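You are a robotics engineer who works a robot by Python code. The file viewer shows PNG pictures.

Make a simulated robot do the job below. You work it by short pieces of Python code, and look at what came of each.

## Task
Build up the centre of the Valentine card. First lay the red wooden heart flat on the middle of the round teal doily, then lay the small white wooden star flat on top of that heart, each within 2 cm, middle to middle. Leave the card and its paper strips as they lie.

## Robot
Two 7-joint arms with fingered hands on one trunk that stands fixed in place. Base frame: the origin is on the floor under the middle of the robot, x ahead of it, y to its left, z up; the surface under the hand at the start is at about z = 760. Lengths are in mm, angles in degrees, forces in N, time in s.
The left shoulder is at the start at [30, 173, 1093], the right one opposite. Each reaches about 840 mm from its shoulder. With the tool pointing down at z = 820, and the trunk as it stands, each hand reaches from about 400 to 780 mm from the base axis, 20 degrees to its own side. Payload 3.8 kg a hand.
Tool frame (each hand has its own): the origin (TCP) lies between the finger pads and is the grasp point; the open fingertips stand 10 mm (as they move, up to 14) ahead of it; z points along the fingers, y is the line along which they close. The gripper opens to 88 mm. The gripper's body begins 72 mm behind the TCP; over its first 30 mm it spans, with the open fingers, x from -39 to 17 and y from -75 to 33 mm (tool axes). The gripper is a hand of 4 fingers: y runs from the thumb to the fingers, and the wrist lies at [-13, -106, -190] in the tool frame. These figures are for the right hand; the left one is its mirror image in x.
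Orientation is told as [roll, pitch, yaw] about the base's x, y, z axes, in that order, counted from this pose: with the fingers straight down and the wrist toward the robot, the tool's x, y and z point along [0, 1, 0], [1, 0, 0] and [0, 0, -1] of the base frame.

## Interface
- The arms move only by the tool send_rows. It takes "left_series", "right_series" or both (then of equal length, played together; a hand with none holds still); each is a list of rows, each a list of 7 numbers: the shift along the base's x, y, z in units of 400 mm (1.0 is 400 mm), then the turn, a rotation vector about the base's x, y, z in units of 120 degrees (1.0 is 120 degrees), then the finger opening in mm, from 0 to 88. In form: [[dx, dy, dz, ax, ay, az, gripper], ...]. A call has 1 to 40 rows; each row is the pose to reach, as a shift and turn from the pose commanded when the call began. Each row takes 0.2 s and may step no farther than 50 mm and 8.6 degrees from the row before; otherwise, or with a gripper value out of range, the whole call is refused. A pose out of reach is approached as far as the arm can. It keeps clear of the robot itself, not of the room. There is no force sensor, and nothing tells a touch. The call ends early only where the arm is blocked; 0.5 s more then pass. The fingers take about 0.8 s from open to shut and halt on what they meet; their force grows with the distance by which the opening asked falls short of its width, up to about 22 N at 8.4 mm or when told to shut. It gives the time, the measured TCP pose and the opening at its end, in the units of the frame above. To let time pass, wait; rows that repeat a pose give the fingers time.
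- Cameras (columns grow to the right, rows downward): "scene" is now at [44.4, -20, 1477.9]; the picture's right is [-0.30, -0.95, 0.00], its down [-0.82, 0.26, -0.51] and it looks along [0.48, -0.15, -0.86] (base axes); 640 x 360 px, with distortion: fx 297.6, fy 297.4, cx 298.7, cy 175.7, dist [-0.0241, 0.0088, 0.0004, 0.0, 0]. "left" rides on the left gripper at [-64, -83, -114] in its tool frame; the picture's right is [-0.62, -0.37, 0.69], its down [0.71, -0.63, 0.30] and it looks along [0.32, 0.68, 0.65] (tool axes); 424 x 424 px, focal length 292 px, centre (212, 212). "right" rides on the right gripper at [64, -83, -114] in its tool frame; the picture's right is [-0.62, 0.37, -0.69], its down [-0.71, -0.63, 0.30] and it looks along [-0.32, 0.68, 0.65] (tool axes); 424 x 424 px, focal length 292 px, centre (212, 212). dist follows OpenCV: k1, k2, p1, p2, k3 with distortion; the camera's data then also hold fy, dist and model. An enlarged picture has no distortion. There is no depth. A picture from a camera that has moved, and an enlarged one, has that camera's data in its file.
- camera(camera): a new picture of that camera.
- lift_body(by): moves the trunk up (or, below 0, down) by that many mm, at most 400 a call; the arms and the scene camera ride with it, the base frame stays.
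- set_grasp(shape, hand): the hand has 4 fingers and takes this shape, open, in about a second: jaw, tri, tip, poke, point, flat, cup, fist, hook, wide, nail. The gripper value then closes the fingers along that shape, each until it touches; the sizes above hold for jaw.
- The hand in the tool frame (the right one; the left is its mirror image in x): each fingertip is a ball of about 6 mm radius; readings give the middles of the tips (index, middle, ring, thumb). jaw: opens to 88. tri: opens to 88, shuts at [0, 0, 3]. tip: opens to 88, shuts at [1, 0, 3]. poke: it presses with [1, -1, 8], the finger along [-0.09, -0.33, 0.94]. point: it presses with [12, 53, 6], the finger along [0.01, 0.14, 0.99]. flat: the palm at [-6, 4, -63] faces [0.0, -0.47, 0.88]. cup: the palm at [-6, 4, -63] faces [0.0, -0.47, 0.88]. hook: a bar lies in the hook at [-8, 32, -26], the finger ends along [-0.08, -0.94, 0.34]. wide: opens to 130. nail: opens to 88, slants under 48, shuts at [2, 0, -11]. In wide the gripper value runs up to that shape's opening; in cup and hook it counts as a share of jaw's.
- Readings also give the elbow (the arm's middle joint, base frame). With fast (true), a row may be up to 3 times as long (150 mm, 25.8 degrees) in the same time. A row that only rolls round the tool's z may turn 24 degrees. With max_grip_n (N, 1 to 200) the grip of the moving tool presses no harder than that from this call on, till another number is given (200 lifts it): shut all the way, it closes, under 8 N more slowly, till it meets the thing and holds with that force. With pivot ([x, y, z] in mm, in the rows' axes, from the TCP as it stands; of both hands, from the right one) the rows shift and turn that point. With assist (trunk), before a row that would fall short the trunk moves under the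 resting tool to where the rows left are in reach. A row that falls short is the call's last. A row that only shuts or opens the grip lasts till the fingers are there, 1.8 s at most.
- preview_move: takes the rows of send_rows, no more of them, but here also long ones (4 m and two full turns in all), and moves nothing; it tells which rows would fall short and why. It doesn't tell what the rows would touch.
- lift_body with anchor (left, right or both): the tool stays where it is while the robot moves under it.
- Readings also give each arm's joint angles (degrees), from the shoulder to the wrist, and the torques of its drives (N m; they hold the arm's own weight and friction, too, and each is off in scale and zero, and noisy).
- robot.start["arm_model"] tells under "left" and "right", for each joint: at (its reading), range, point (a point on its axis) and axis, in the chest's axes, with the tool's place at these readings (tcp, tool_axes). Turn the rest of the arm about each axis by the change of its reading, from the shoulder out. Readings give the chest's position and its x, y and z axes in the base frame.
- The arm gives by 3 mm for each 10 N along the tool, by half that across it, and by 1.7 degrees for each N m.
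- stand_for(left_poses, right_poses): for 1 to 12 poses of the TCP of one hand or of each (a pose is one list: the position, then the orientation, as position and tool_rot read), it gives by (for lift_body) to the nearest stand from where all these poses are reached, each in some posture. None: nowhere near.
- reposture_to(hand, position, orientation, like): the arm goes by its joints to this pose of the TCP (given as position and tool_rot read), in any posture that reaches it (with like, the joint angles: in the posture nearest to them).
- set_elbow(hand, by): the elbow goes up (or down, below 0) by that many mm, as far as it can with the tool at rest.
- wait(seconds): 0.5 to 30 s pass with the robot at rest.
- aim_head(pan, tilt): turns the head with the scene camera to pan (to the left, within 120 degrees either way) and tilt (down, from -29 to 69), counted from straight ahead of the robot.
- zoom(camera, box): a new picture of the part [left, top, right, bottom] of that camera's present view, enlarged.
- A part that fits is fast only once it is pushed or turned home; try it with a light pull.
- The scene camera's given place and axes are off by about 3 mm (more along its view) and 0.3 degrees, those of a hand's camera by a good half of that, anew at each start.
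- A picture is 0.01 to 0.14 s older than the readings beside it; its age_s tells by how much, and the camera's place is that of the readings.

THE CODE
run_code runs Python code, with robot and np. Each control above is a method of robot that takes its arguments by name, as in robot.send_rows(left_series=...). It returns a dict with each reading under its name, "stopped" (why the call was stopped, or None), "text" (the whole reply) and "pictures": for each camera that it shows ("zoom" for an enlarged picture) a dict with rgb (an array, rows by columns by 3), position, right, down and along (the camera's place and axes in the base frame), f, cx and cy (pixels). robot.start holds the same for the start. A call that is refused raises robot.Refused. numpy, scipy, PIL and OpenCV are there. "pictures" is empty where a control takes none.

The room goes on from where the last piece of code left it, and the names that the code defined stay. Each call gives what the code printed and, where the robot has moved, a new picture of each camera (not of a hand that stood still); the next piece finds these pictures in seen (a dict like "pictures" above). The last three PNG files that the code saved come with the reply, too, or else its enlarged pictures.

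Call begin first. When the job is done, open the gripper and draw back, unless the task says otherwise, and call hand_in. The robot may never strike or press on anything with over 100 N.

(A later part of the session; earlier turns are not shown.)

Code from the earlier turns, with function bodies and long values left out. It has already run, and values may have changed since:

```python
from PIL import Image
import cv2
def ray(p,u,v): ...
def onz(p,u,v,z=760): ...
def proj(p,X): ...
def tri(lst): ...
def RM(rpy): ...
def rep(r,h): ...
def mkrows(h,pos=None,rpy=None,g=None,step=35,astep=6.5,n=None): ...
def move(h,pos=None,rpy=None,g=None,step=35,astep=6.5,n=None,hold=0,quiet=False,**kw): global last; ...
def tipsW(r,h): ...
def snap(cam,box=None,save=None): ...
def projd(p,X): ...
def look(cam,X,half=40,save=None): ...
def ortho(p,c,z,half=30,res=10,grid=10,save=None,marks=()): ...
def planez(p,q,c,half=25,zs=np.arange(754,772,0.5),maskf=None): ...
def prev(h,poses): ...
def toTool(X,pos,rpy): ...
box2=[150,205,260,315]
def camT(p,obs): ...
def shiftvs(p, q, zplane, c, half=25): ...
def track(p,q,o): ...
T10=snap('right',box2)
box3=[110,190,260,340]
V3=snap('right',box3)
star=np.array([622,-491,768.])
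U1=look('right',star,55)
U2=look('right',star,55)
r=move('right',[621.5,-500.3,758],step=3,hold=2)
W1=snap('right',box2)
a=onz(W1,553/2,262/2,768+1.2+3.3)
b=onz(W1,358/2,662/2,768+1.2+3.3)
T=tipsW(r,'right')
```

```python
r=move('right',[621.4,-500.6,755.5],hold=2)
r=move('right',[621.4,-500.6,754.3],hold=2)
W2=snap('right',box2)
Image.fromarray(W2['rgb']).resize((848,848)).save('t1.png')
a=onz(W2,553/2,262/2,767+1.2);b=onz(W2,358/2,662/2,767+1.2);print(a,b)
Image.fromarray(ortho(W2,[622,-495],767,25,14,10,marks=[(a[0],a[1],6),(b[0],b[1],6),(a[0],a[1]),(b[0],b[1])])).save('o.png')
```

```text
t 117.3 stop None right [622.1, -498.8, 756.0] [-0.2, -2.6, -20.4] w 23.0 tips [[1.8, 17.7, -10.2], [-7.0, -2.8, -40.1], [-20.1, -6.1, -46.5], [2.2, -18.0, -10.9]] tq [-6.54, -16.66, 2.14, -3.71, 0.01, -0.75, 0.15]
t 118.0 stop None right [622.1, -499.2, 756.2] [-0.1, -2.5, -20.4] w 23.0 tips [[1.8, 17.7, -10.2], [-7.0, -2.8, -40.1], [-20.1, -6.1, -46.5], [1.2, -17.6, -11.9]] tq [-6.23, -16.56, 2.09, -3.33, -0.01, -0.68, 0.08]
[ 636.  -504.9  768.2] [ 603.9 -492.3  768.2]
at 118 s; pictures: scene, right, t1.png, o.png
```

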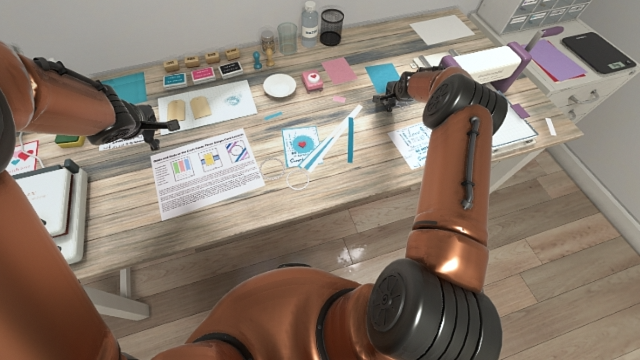

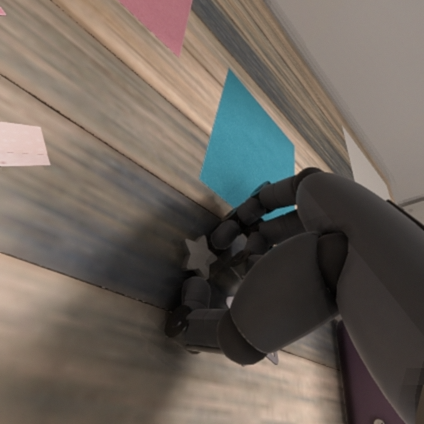

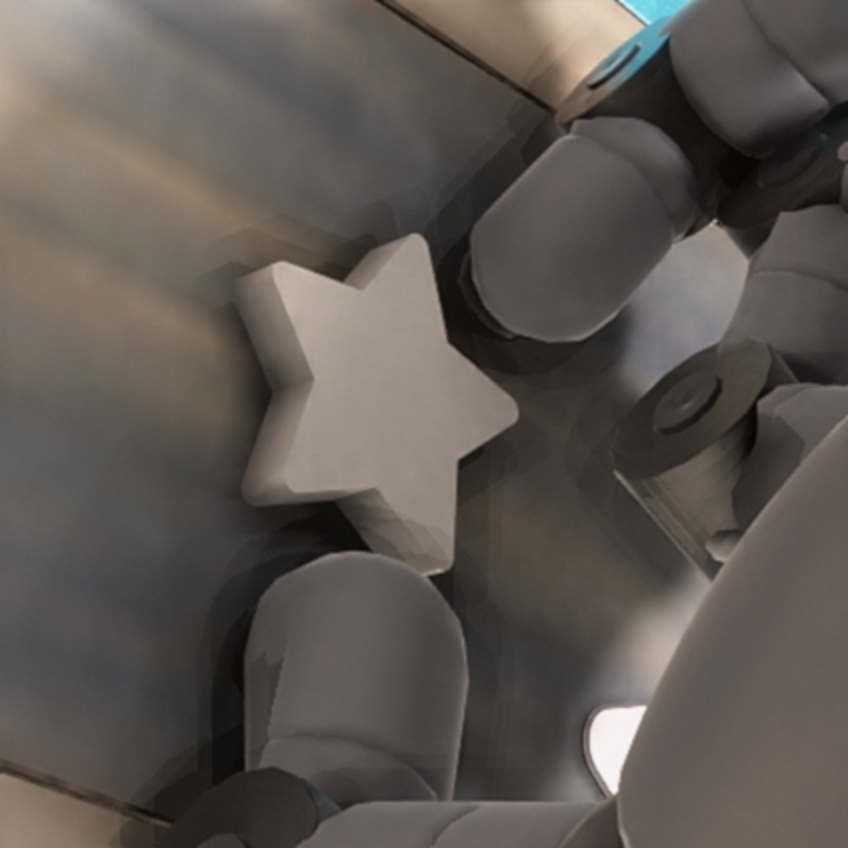

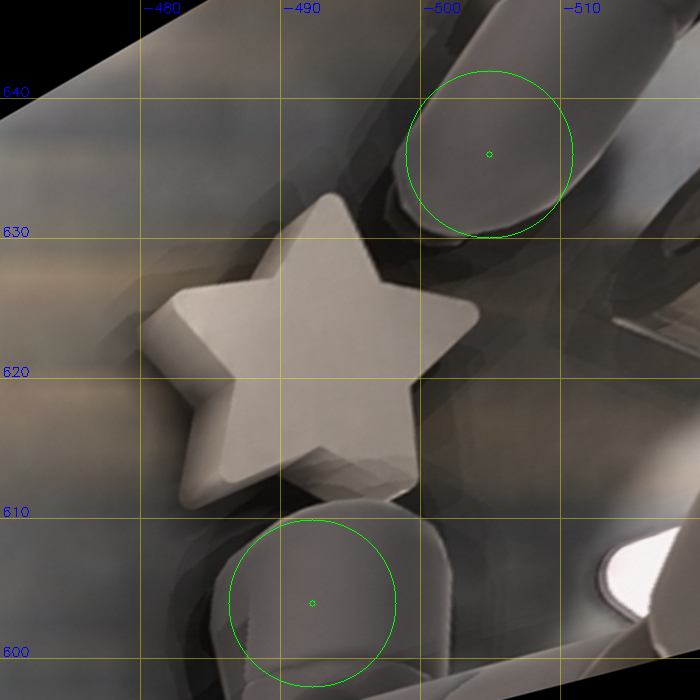

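```python
r=move('right',[621.4,-500.7,753.5],hold=1)
r=move('right',g=0,max_grip_n=5)
r=move('right',g=0,n=3)
W3=snap('right',box2)
Image.fromarray(W3['rgb']).resize((848,848)).save('t1.png')
S5=look('scene',[622,-494,764],22,'s1.png')
```

```text
t 118.5 stop None right [622.2, -499.0, 756.0] [-0.1, -2.5, -20.4] w 22.9 tips [[1.8, 17.7, -10.2], [-7.0, -2.8, -40.1], [-20.1, -6.1, -46.5], [1.2, -17.6, -11.9]] tq [-6.1, -15.11, 1.7, -3.65, -0.1, -0.51, 0.11]
t 119.2 stop None right [622.5, -499.5, 756.1] [-0.2, -2.5, -20.3] w 15.3 tips [[3.0, 12.3, -10.4], [-7.0, -2.8, -40.1], [-20.1, -6.1, -46.5], [1.3, -14.8, -12.3]] tq [-6.11, -14.8, 2.03, -2.83, -0.08, -0.21, 0.06]
t 120.0 stop None right [622.0, -499.6, 755.8] [-0.2, -2.5, -20.3] w 13.6 tips [[2.7, 11.5, -10.7], [-7.0, -2.4, -46.7], [-20.8, -5.8, -52.0], [1.2, -14.3, -11.7]] tq [-6.31, -15.09, 2.37, -2.83, -0.02, -0.46, 0.15]
at 120 s; pictures: scene, right, t1.png, s1.png
```

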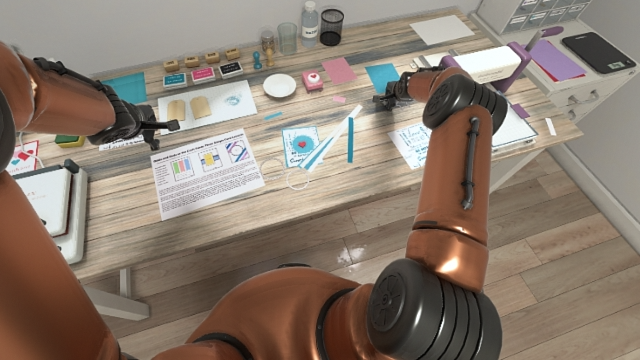

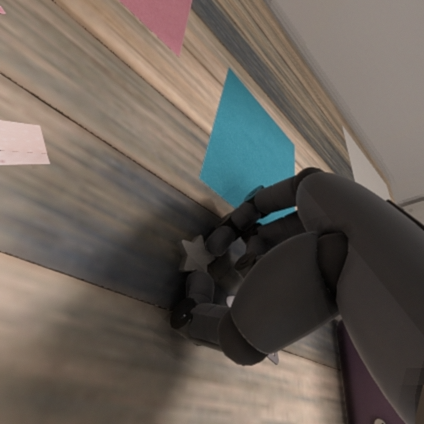

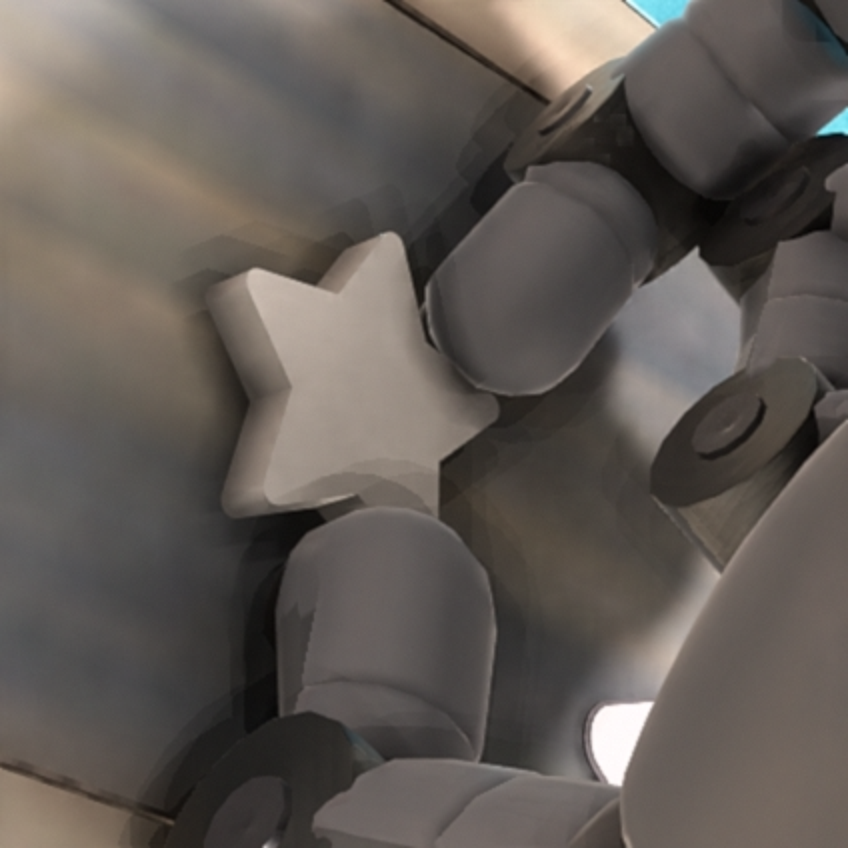

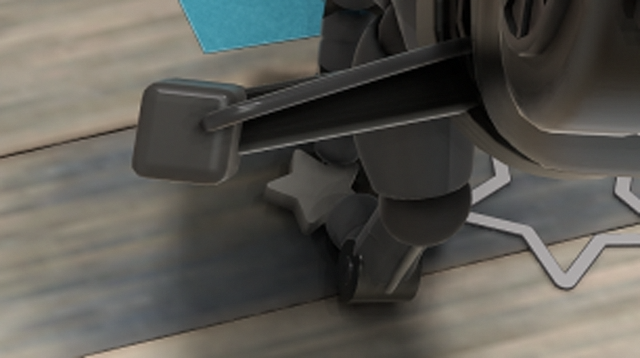

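```python
ims=[W3['rgb']]
for i in range(2):
    r=robot.wait(seconds=1.5);rep(r,'right')
    ims.append(snap('right',box2)['rgb'])
Image.fromarray(np.hstack(ims)).save('t1.png')
```

```text
t 121.5 stop None right [622.0, -499.6, 755.8] [-0.2, -2.5, -20.3] w 13.6 tips [[2.7, 11.5, -10.7], [-6.8, -2.4, -48.0], [-21.2, -4.9, -53.4], [1.2, -14.3, -11.7]] tq [-6.72, -15.09, 2.41, -3.09, 0.01, -0.41, 0.14]
t 123.0 stop None right [622.0, -499.6, 755.8] [-0.2, -2.5, -20.3] w 13.6 tips [[2.7, 11.5, -10.7], [-6.8, -2.4, -48.0], [-21.2, -4.9, -53.4], [1.2, -14.3, -11.7]] tq [-6.65, -14.84, 2.26, -3.0, -0.01, -0.43, 0.12]
at 123 s; pictures: scene, t1.png
```

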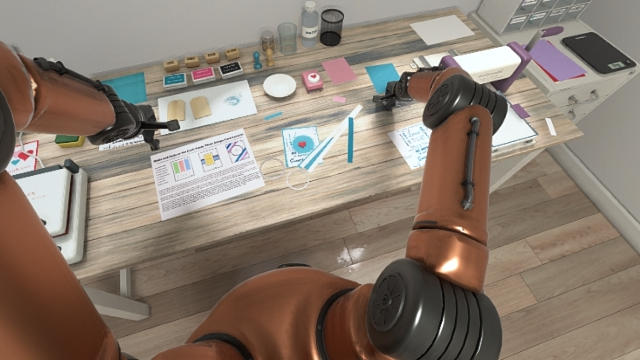

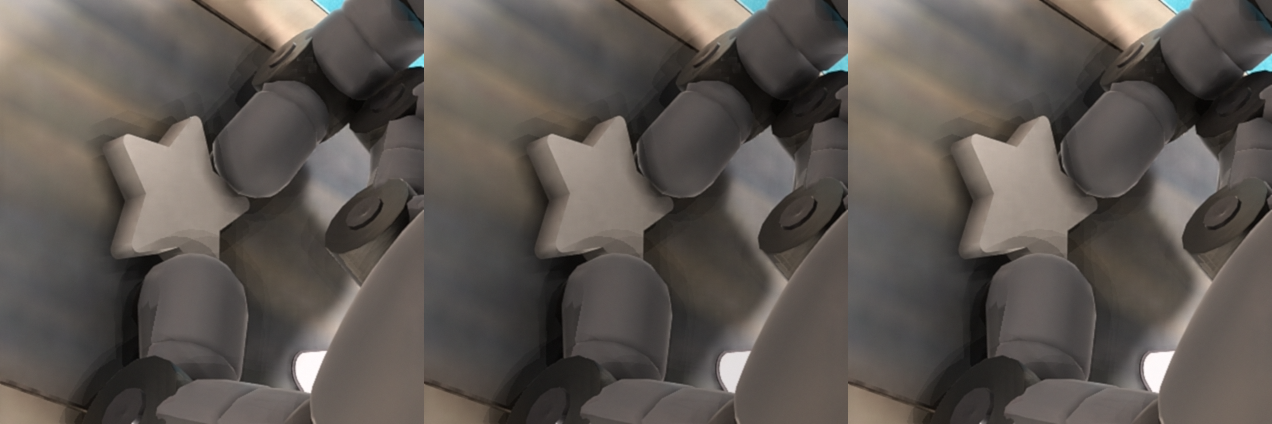

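```python
r=move('right',[621.4,-500.7,761],step=2.5,hold=1)
ims=[snap('right',box2)['rgb']]
for i in range(2):
    r=robot.wait(seconds=1.5);rep(r,'right')
    ims.append(snap('right',box2)['rgb'])
Image.fromarray(np.hstack(ims)).save('t1.png')
S5=look('scene',[622,-494,768],22,'s1.png')
```

```text
t 124.3 stop None right [621.3, -500.0, 760.3] [-0.1, -2.6, -20.4] w 0.0 tips [[4.2, 3.4, -9.3], [-6.8, -3.3, -40.1], [-21.0, -6.5, -47.1], [1.7, -6.5, -11.4]] tq [-6.51, -16.41, 2.29, -4.13, -0.08, -0.71, 0.12]
t 125.8 stop None right [621.3, -500.1, 760.4] [-0.1, -2.6, -20.4] w 0.0 tips [[3.8, 2.3, -11.0], [-6.3, -2.2, -48.4], [-20.8, -3.9, -54.1], [1.9, -4.9, -12.1]] tq [-6.48, -16.65, 2.41, -3.86, -0.01, -0.68, 0.12]
t 127.3 stop None right [621.4, -500.1, 760.4] [-0.1, -2.6, -20.4] w 0.0 tips [[3.8, 2.3, -11.0], [-6.3, -2.2, -48.4], [-20.8, -3.9, -54.1], [1.9, -4.9, -12.1]] tq [-6.39, -16.67, 2.06, -3.72, -0.07, -0.66, 0.12]
at 127 s; pictures: scene, right, t1.png, s1.png
```

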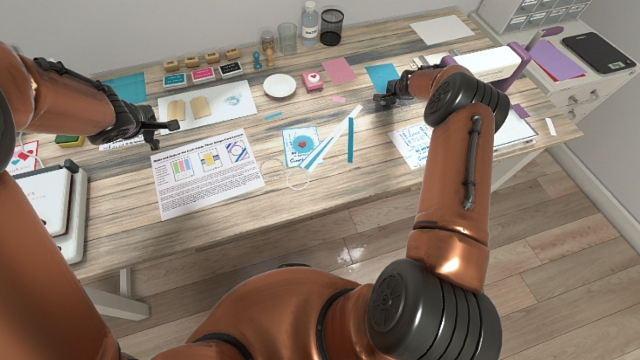

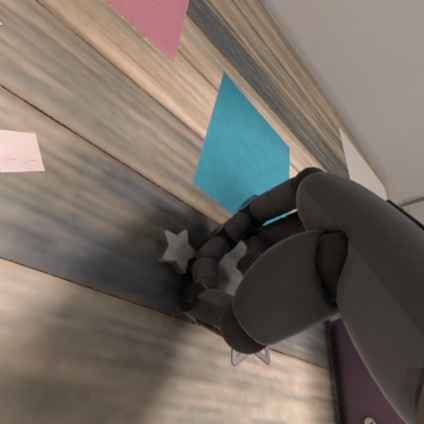

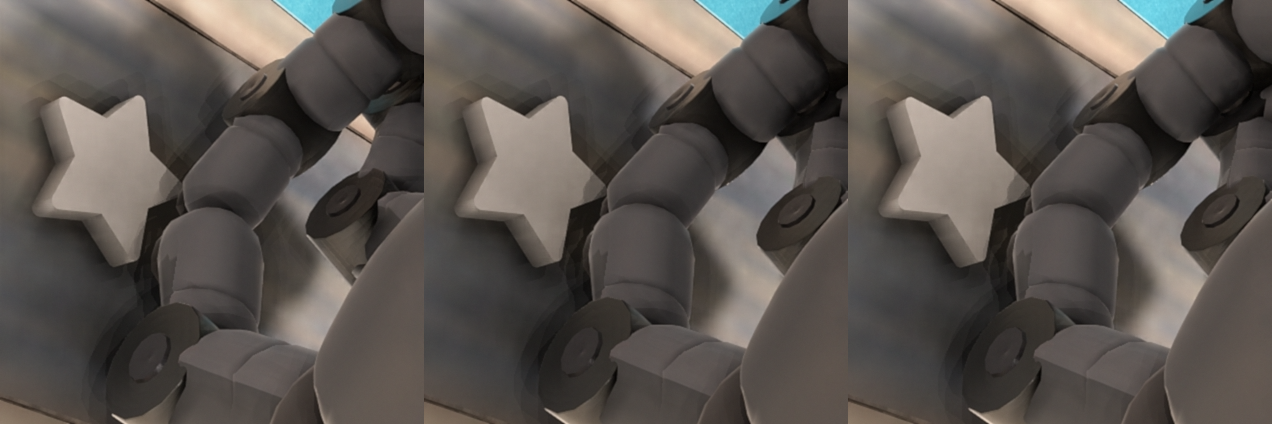

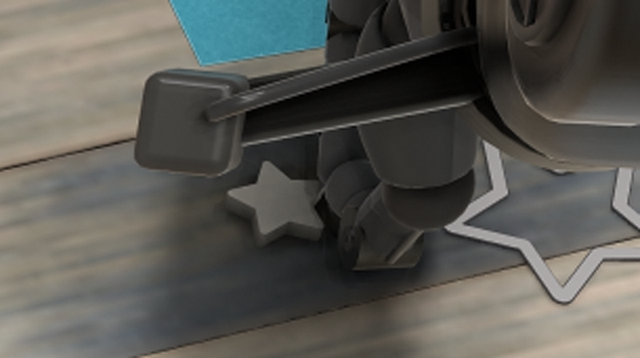

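```python
move('right',[621,-502,770],step=4)
move('right',[626,-484,790],[0,-2.5,-8],g=29,step=10,astep=4,hold=2)
r=robot.wait(seconds=0.5);rep(r,'right')
star=np.array([626,-483,767.])
U1=look('right',star,45)
def starfit(p,c,z,half=20,save=None):
    from scipy.optimize import minimize
    res=10
    im=ortho(p,c,z,half,res,0);g=cv2.GaussianBlur(cv2.cvtColor(im,cv2.COLOR_RGB2GRAY).astype('f4'),(0,0),1.5)
    gx=cv2.Sobel(g,cv2.CV_32F,1,0);gy=cv2.Sobel(g,cv2.CV_32F,0,1)
    def outline(q):
        x,y,a,s=q;V=[]
        for k in range(10):
            R=(12.75 if k%2==0 else 6.72)*s;t=np.radians(a+36*k);V.append([x+R*np.cos(t),y+R*np.sin(t)])
        return np.array(V)
    def score(q):
        V=outline(q);tot=0
        for k in range(10):
            A,B=V[k],V[(k+1)%10]
            ts=np.linspace(.3,.92,12) if k%2==0 else np.linspace(.08,.7,12)
            P=A+(B-A)*ts[:,None];d=(B-A)/np.linalg.norm(B-A);n=np.array([d[1],-d[0]])
            j=((c[1]+half-P[:,1])*res).astype('f4');i=((c[0]+half-P[:,0])*res).astype('f4')
            from scipy.ndimage import map_coordinates as mc
            v=mc(gy,[i,j],order=1)*n[0]+mc(gx,[i,j],order=1)*n[1]
            tot+=np.sum(np.sign(v)*np.sqrt(np.abs(v)))
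        return -tot
    return im,outline,score
def fitstar(p,c,z,a0,save=None,marks=(),half=22):
    from scipy.optimize import minimize
    im,outline,score=starfit(p,c,z,half)
    best=min(((score([c[0]+dx,c[1]+dy,a0+da,1]),[c[0]+dx,c[1]+dy,a0+da,1]) for dx in np.arange(-4,4.1,.7) for dy in np.arange(-4,4.1,.7) for da in (-8,-4,0,4,8)),key=lambda t:t[0])[1]
    q=minimize(score,best,method='Nelder-Mead',options=dict(initial_simplex=np.array([best]+[np.array(best)+d for d in np.diag([.3,.3,2,.02])]))).x
    v=ortho(p,c,z,half,15,10,marks=marks);V=outline(q)
    cv2.polylines(v,[np.array([[(c[1]+half-y)*15,(c[0]+half-x)*15] for x,y in V],'i4')],True,(255,0,0),1)
    if save: Image.fromarray(v).save(save)
    print('star fit %.2f %.2f ang %.1f scale %.3f'%tuple(q));return q
q=fitstar(U1,star,767,-7,'o.png')
```

```text
t 128.2 stop None right [620.3, -501.2, 770.0] [-0.1, -2.6, -20.4] w 0.0 tips [[3.8, 2.3, -11.0], [-6.3, -2.2, -48.4], [-20.8, -3.9, -54.1], [1.9, -4.9, -12.1]] tq [-6.73, -16.8, 2.59, -4.18, -0.02, -0.6, 0.09]
t 129.8 stop None right [625.9, -482.6, 790.3] [-0.1, -2.6, -8.0] w 27.7 tips [[1.4, 20.8, -9.9], [-7.0, -3.0, -38.7], [-21.4, -5.3, -47.6], [2.5, -21.4, -10.8]] tq [-6.24, -16.71, 3.44, -2.86, 0.03, -0.68, 0.15]
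t 130.3 stop None right [625.9, -482.5, 790.2] [-0.2, -2.5, -8.1] w 27.7 tips [[1.4, 20.8, -9.9], [-7.0, -3.0, -38.7], [-21.4, -5.3, -47.6], [2.5, -21.4, -10.8]] tq [-6.41, -16.3, 3.53, -3.52, 0.0, -0.71, 0.11]
star fit 622.88 -485.01 ang -9.2 scale 1.000
at 130 s; pictures: scene, right, o.png
```

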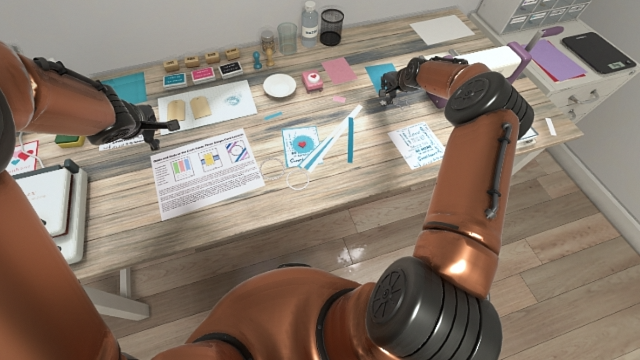

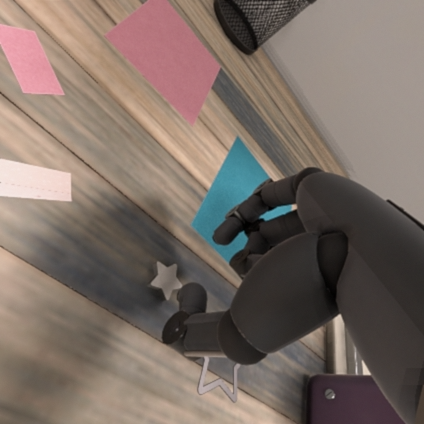

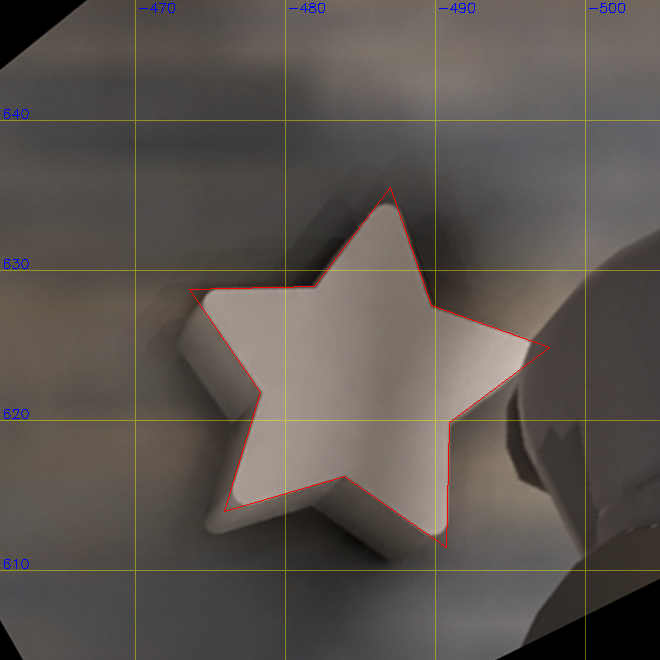

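```python
move('right',[625.8,-486.6,765],[0,-2.5,-10.5],step=7)
r=move('right',[625.8,-486.6,757.5],step=3,hold=2)
W4=snap('right',box2)
q=fitstar(W4,[622.5,-484.5],767,-9,'o.png')
Image.fromarray(W4['rgb']).resize((848,848)).save('t1.png')
```

```text
t 131.4 stop None right [625.6, -484.6, 766.7] [0.0, -2.4, -10.6] w 27.7 tips [[1.4, 20.8, -9.9], [-7.0, -3.0, -38.7], [-21.4, -5.3, -47.6], [2.5, -21.4, -10.8]] tq [-6.77, -17.08, 2.8, -3.28, 0.05, -0.78, 0.16]
t 132.5 stop None right [625.3, -483.5, 759.2] [0.0, -2.4, -10.6] w 27.7 tips [[1.4, 20.8, -9.9], [-7.0, -3.0, -38.7], [-21.4, -5.3, -47.6], [2.5, -21.4, -10.8]] tq [-6.3, -17.16, 3.14, -3.5, 0.01, -0.69, 0.09]
star fit 623.72 -483.57 ang -9.2 scale 0.992
at 133 s; pictures: scene, right, o.png, t1.png
```

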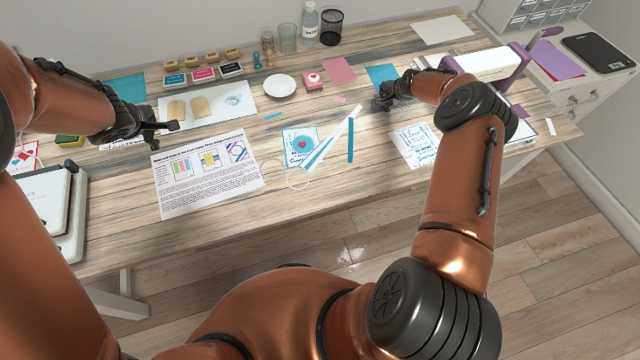

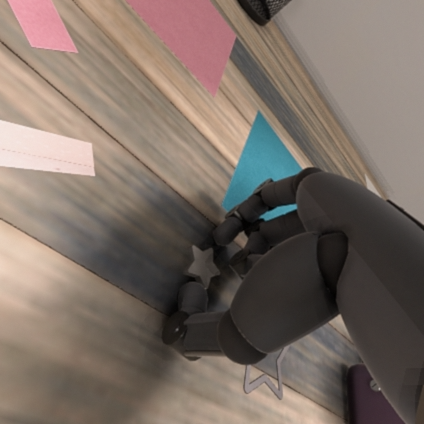

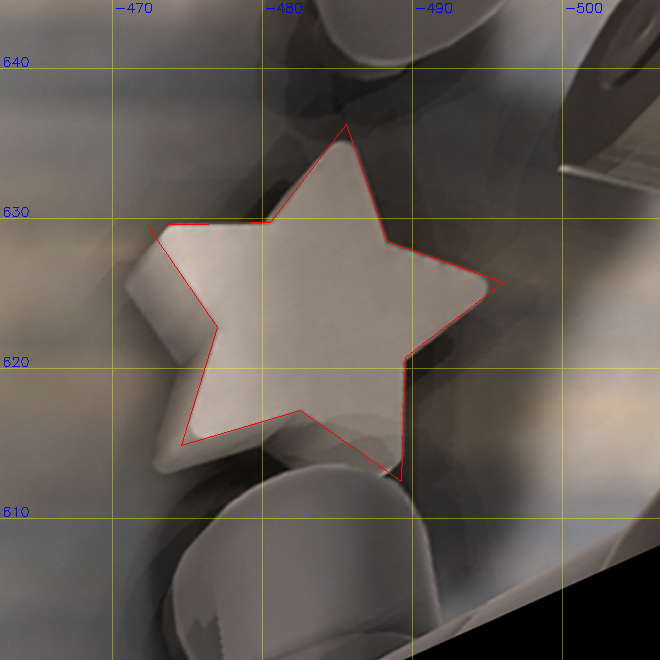

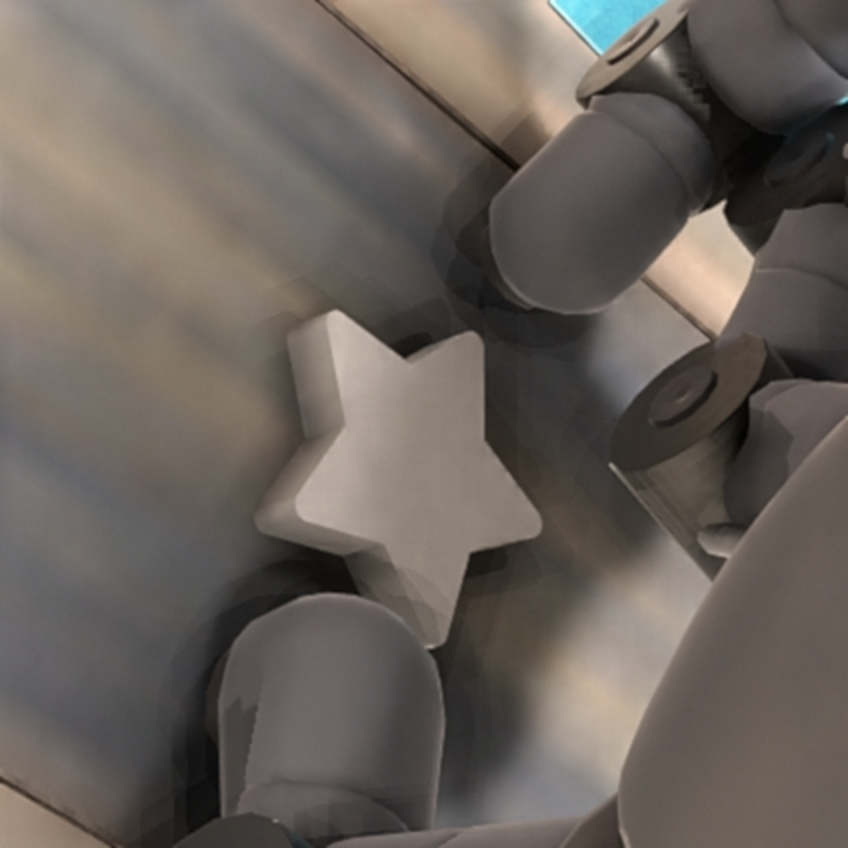

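```python
r=move('right',[627.3,-486.8,755.5],step=3,hold=1)
r=move('right',g=23,hold=3)
W5=snap('right',box2)
h=r['right_position'][2]-756
a=onz(W5,553/2,262/2,767+1.2+h);b=onz(W5,358/2,662/2,767+1.2+h);print(a,b)
q=fitstar(W5,[623.5,-484],767,-9,'o.png',marks=[(a[0],a[1],6),(b[0],b[1],6),(a[0],a[1]),(b[0],b[1])])
def relstar(q,X):
    t=np.radians(q[2]);d=np.array(X[:2])-q[:2];return np.array([d@[np.cos(t),np.sin(t)],d@[-np.sin(t),np.cos(t)]])
print(relstar(q,a),relstar(q,b))
Image.fromarray(W5['rgb']).resize((848,848)).save('t1.png')
```

```text
t 133.0 stop None right [627.5, -485.4, 756.8] [0.0, -2.4, -10.6] w 27.7 tips [[1.4, 20.8, -9.9], [-7.0, -3.0, -38.7], [-21.4, -5.3, -47.6], [2.5, -21.4, -10.8]] tq [-6.39, -16.54, 3.55, -3.73, -0.02, -0.65, 0.12]
t 134.4 stop None right [627.3, -485.2, 756.8] [0.0, -2.4, -10.6] w 21.8 tips [[1.8, 17.0, -10.1], [-7.0, -3.0, -38.7], [-21.4, -5.3, -47.6], [1.9, -17.9, -10.5]] tq [-6.65, -16.45, 3.38, -3.39, -0.01, -0.67, 0.1]
[ 641.8 -489.   769. ] [ 607.7 -482.   769. ]
star fit 621.76 -484.30 ang -8.9 scale 0.995
[20.5 -1.6] [-14.3   0. ]
at 134 s; pictures: scene, right, o.png, t1.png
```

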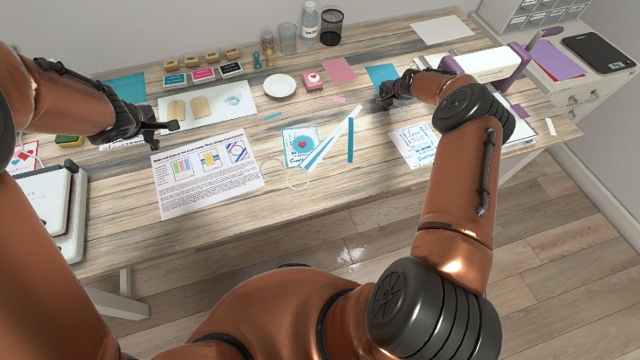

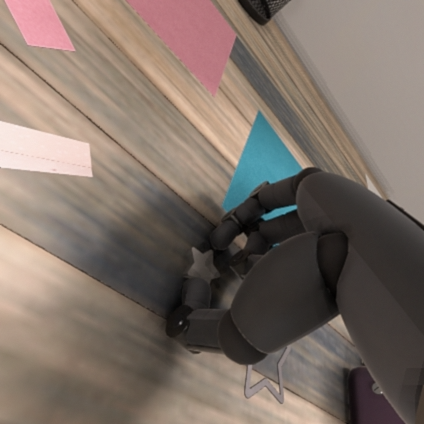

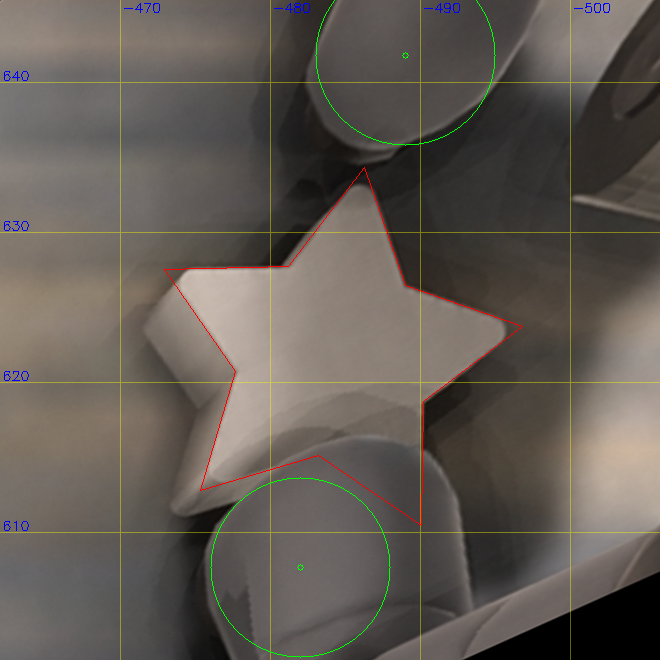

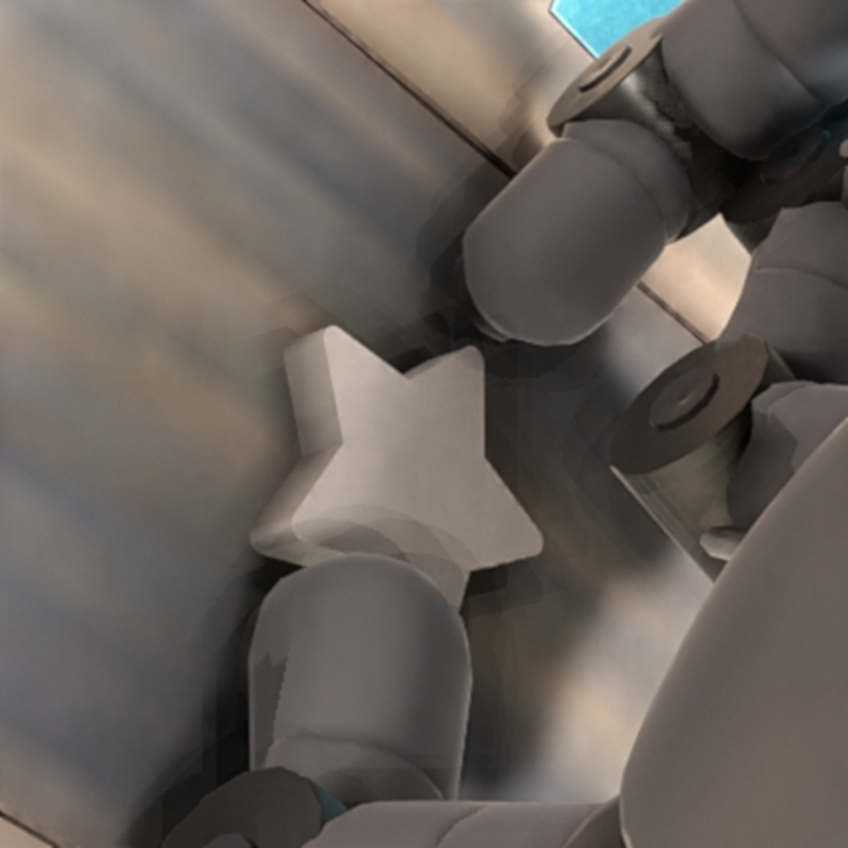

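```python
r=move('right',[626.6,-486.3,754.0],hold=2)
W6=snap('right',box2)
a=onz(W6,547/2,264/2,767+1.2);b=onz(W6,360/2,660/2,767+1.2)
q=fitstar(W6,[623,-484],767,-9)
print(relstar(q,a),relstar(q,b))
Image.fromarray(W6['rgb']).resize((848,848)).save('t1.png')
```

```text
t 135.1 stop None right [627.1, -485.4, 756.5] [0.0, -2.4, -10.6] w 21.9 tips [[1.8, 17.0, -10.1], [-7.0, -3.0, -38.7], [-21.4, -5.3, -47.6], [1.5, -17.5, -11.8]] tq [-6.48, -16.7, 3.22, -3.39, 0.02, -0.58, 0.13]
star fit 622.37 -484.94 ang -9.2 scale 0.999
[18.8 -0.7] [-15.2   0.3]
at 135 s; pictures: scene, t1.png
```

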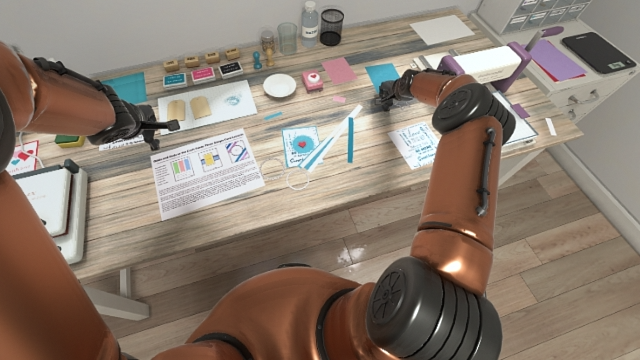

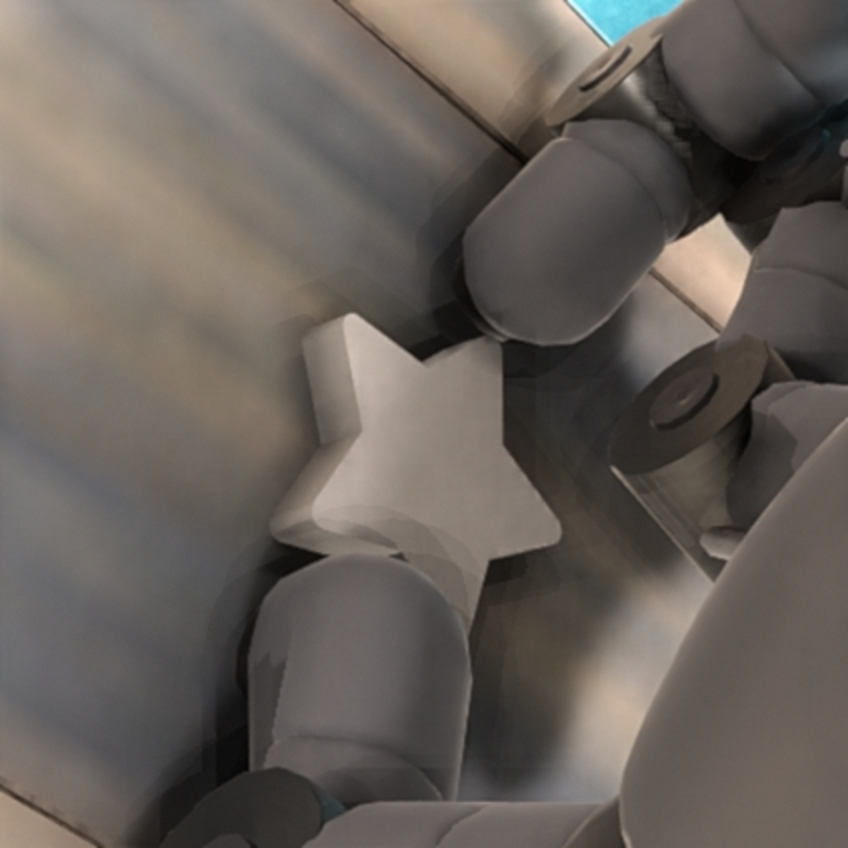

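```python
r=move('right',[626.6,-486.3,753.4],hold=1)
r=move('right',g=0,max_grip_n=5)
r=move('right',g=0,n=4)
W7=snap('right',box2)
q=fitstar(W7,[623,-484],767,-9)
Image.fromarray(W7['rgb']).resize((848,848)).save('t1.png')
```

```text
t 136.0 stop None right [626.7, -485.3, 756.0] [0.0, -2.4, -10.6] w 23.1 tips [[1.8, 17.0, -10.1], [-7.0, -3.0, -38.7], [-21.4, -5.3, -47.6], [1.5, -17.5, -11.8]] tq [-6.28, -15.32, 3.18, -3.36, -0.03, -0.43, 0.05]
t 137.1 stop None right [626.7, -485.4, 756.2] [0.0, -2.4, -10.6] w 17.6 tips [[2.2, 14.2, -11.7], [-6.8, -3.2, -43.6], [-21.2, -5.7, -49.8], [1.5, -15.9, -12.8]] tq [-6.15, -16.08, 2.88, -2.55, -0.02, -0.62, 0.11]
t 138.0 stop None right [626.7, -485.3, 756.2] [0.0, -2.4, -10.6] w 17.6 tips [[2.2, 14.2, -11.7], [-7.2, -3.6, -45.7], [-21.0, -5.0, -51.4], [1.5, -15.9, -12.8]] tq [-6.31, -15.64, 3.04, -2.72, -0.03, -0.57, 0.08]
star fit 621.27 -484.76 ang -10.1 scale 0.998
at 138 s; pictures: scene, right, t1.png
```

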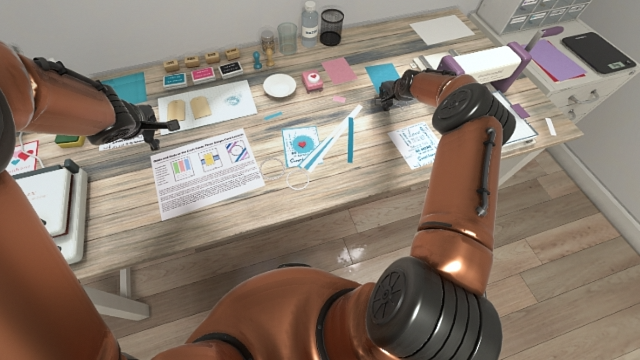

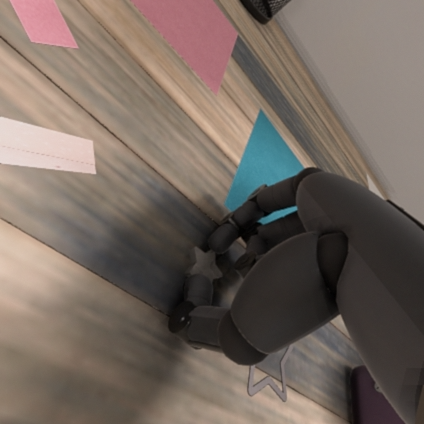

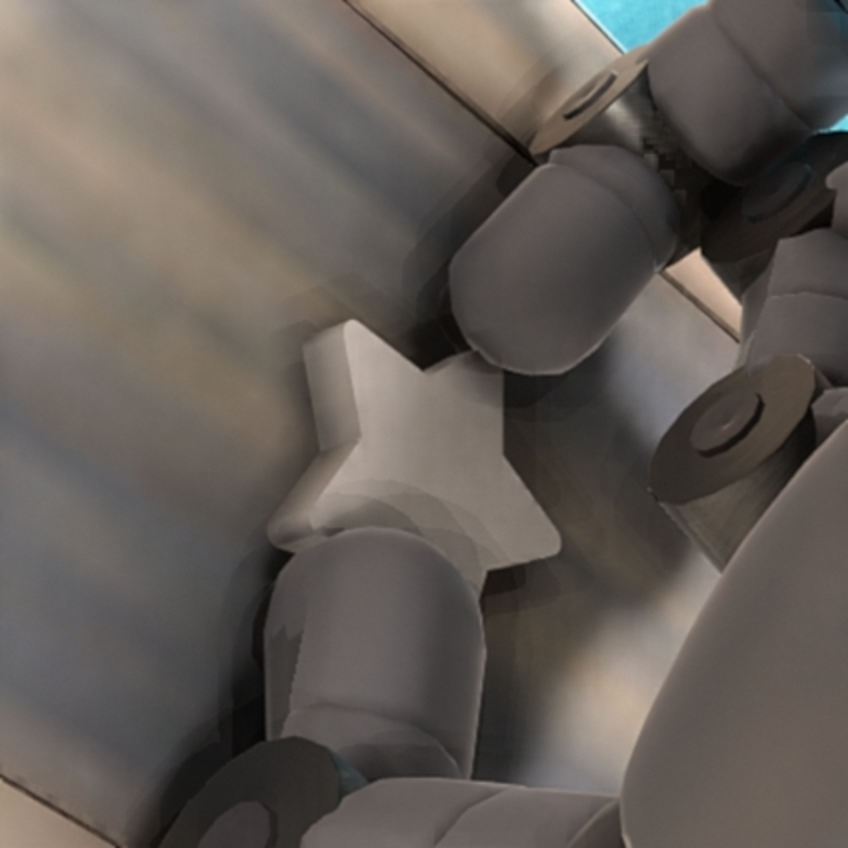

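```python
r=move('right',[626.6,-486.3,763],step=4,hold=1)
ims=[snap('right',box2)['rgb']]
for i in range(2):
    r=robot.wait(seconds=2);rep(r,'right')
    ims.append(snap('right',box2)['rgb'])
Image.fromarray(np.hstack(ims)).save('t1.png')
S5=look('scene',[622,-484,768],22,'s1.png')
```

```text
t 139.3 stop None right [626.7, -486.7, 764.4] [0.0, -2.4, -10.6] w 17.2 tips [[1.5, 14.2, -9.7], [-7.2, -3.6, -45.7], [-21.7, -4.4, -52.3], [1.5, -15.9, -12.8]] tq [-6.4, -16.24, 3.28, -3.67, 0.02, -0.69, 0.13]
t 141.3 stop None right [626.8, -486.7, 764.3] [0.0, -2.4, -10.6] w 16.2 tips [[1.5, 14.2, -9.7], [-6.2, -1.6, -46.5], [-20.7, -3.9, -53.6], [2.2, -15.8, -11.0]] tq [-6.33, -16.56, 3.26, -3.33, 0.01, -0.65, 0.1]
t 143.3 stop None right [626.8, -486.7, 764.3] [0.0, -2.4, -10.6] w 16.2 tips [[1.5, 14.2, -9.7], [-6.2, -1.6, -46.5], [-20.7, -3.9, -53.6], [2.2, -15.8, -11.0]] tq [-6.53, -16.36, 3.18, -3.31, -0.02, -0.69, 0.15]
at 143 s; pictures: scene, right, t1.png, s1.png
```

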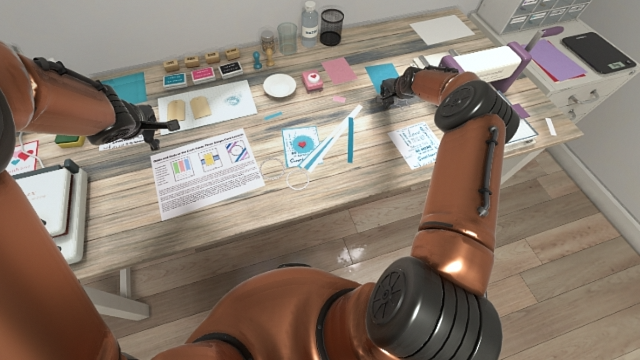

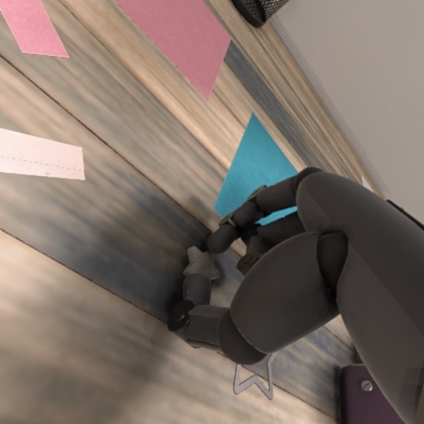

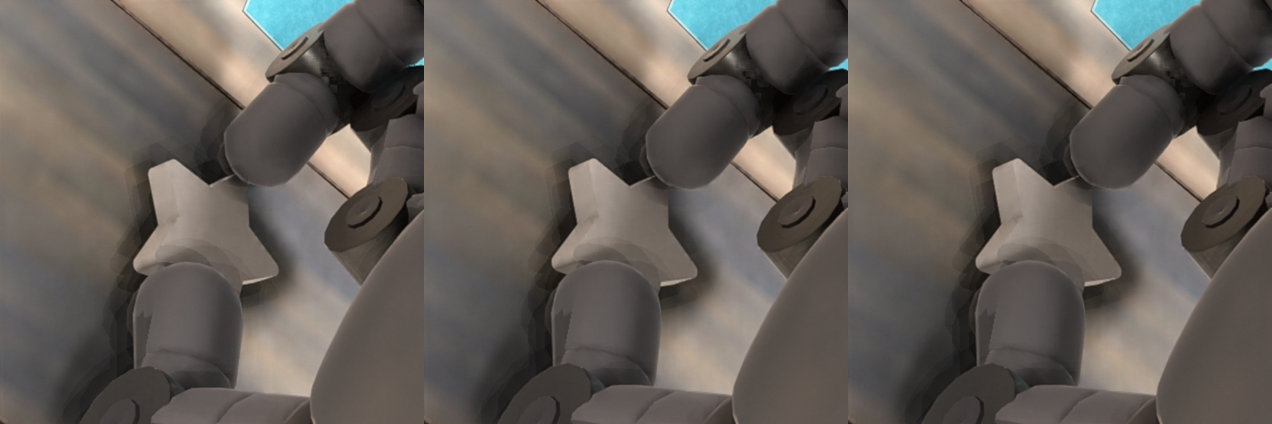

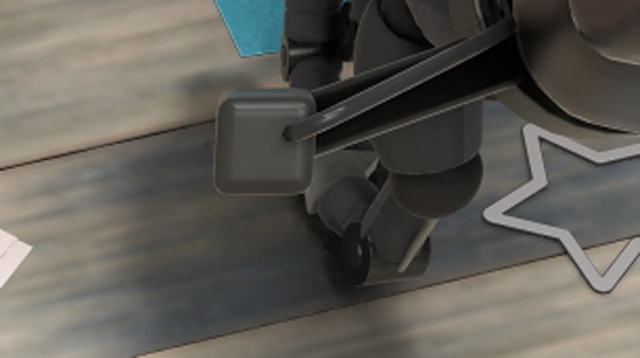

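```python
box4=[175,232,235,292]
X1=snap('right',box4)
r=robot.wait(seconds=6);rep(r,'right')
X2=snap('right',box4)
Image.fromarray(np.hstack([X1['rgb'],X2['rgb']])).resize((1696,848)).save('t1.png')
```

```text
t 149.3 stop None right [626.8, -486.7, 764.3] [0.0, -2.4, -10.6] w 16.2 tips [[1.5, 14.2, -9.7], [-6.2, -1.6, -46.5], [-20.7, -3.9, -53.6], [1.4, -15.9, -11.1]] tq [-6.29, -16.34, 3.41, -3.67, 0.01, -0.7, 0.17]
at 149 s; pictures: scene, t1.png
```

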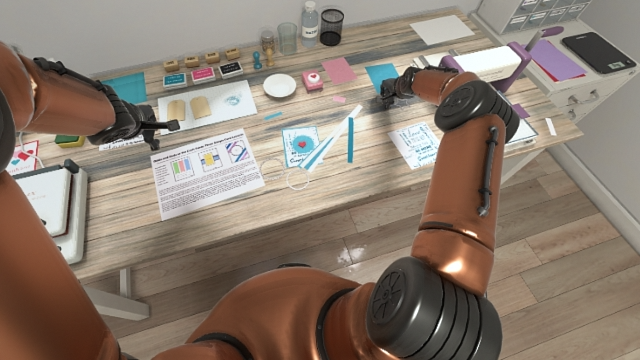

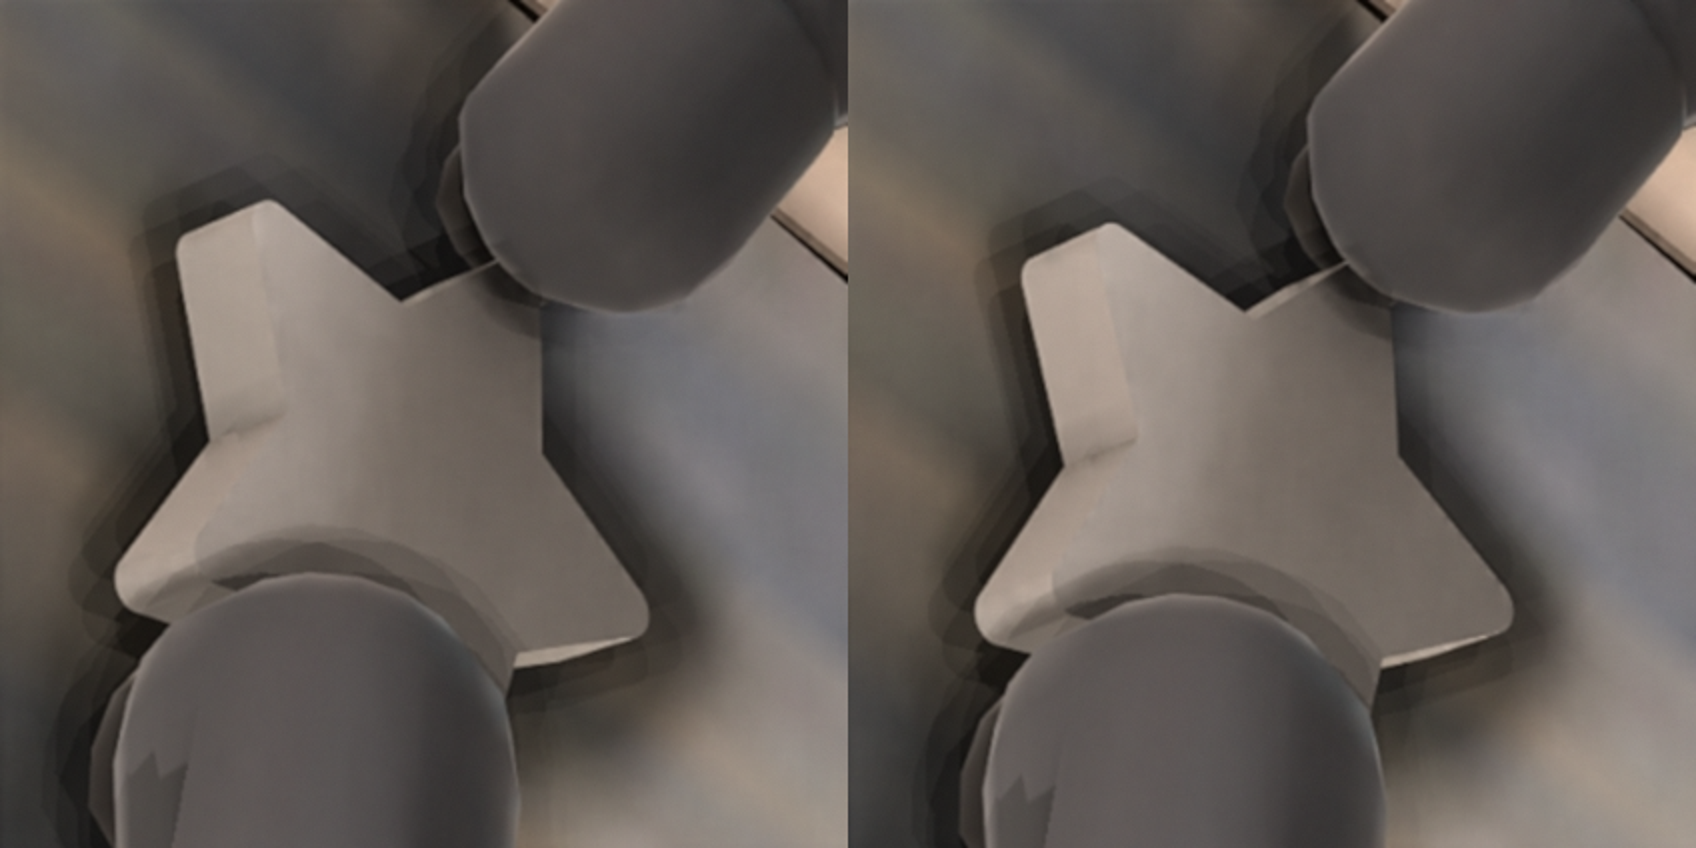

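```python
from scipy.optimize import least_squares
def starpose(p,ob,c0,a0):
    mod={'B':(11.7,0,0),'A':(11.7,72,0),'E':(11.7,144,0),'D':(11.7,216,0),'C':(11.7,288,0),'AB':(6.72,36,0),'EA':(6.72,108,0),'DE':(6.72,180,0),'CD':(6.72,252,0),'BC':(6.72,324,0)}
    def P(k):
        lo=k.endswith('_');R,t,_=mod[k.strip('_')];return np.array([R*np.cos(np.radians(t)),R*np.sin(np.radians(t)),-4. if lo else 0])
    def f(x):
        R=RM(x[3:]);return np.concatenate([proj(p,x[:3]+R.apply(P(k)))-np.array(uv)/2 for k,uv in ob.items()])
    s=least_squares(f,list(c0)+[0,0,a0]);return s.x,np.abs(s.fun).max()
print(starpose(X1,{'AB':(402,302),'BC':(543,453),'CD':(515,653),'EA':(285,415),'EA_':(209,441),'A':(261,203),'C':(646,627),'A_':(181,240),'CD_':(514,669)},[622,-485,774],-10))
print(starpose(X2,{'AB':(1250-848,319),'BC':(1398-848,455),'CD':(1381-848,657),'EA':(1137-848,440),'EA_':(1064-848,465),'A':(1103-848,226),'C':(1510-848,623),'A_':(1026-848,263),'CD_':(1380-848,669)},[622,-485,774],-10))
print(starpose(W7,{'AB':(423,371),'BC':(503,456),'CD':(486,570),'EA':(360,438),'EA_':(319,451),'A':(350,321),'C':(559,551),'A_':(306,348)},[622,-485,767],-10))
r=robot.wait(seconds=6);rep(r,'right')
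X3=snap('right',box4)
Image.fromarray(np.hstack([X2['rgb'],X3['rgb']])).resize((1696,848)).save('t1.png')
```

```text
(array([ 623.3, -487.8,  771.1,   -4.8,    4.2,  -12.9]), np.float64(28.28182731250439))
(array([ 623.6, -488.8,  770.4,   -6.8,    3.3,  -10.2]), np.float64(27.812112611463874))
(array([ 622.4, -486.2,  765.2,   -0.6,    1.6,  -11.2]), np.float64(3.80281589971932))
t 155.3 stop None right [626.8, -486.7, 764.3] [0.0, -2.4, -10.6] w 16.2 tips [[1.5, 14.2, -9.7], [-6.2, -1.6, -46.5], [-20.7, -3.9, -53.6], [1.4, -16.7, -11.3]] tq [-6.34, -16.56, 3.3, -3.57, 0.04, -0.69, 0.15]
at 155 s; pictures: scene, t1.png
```

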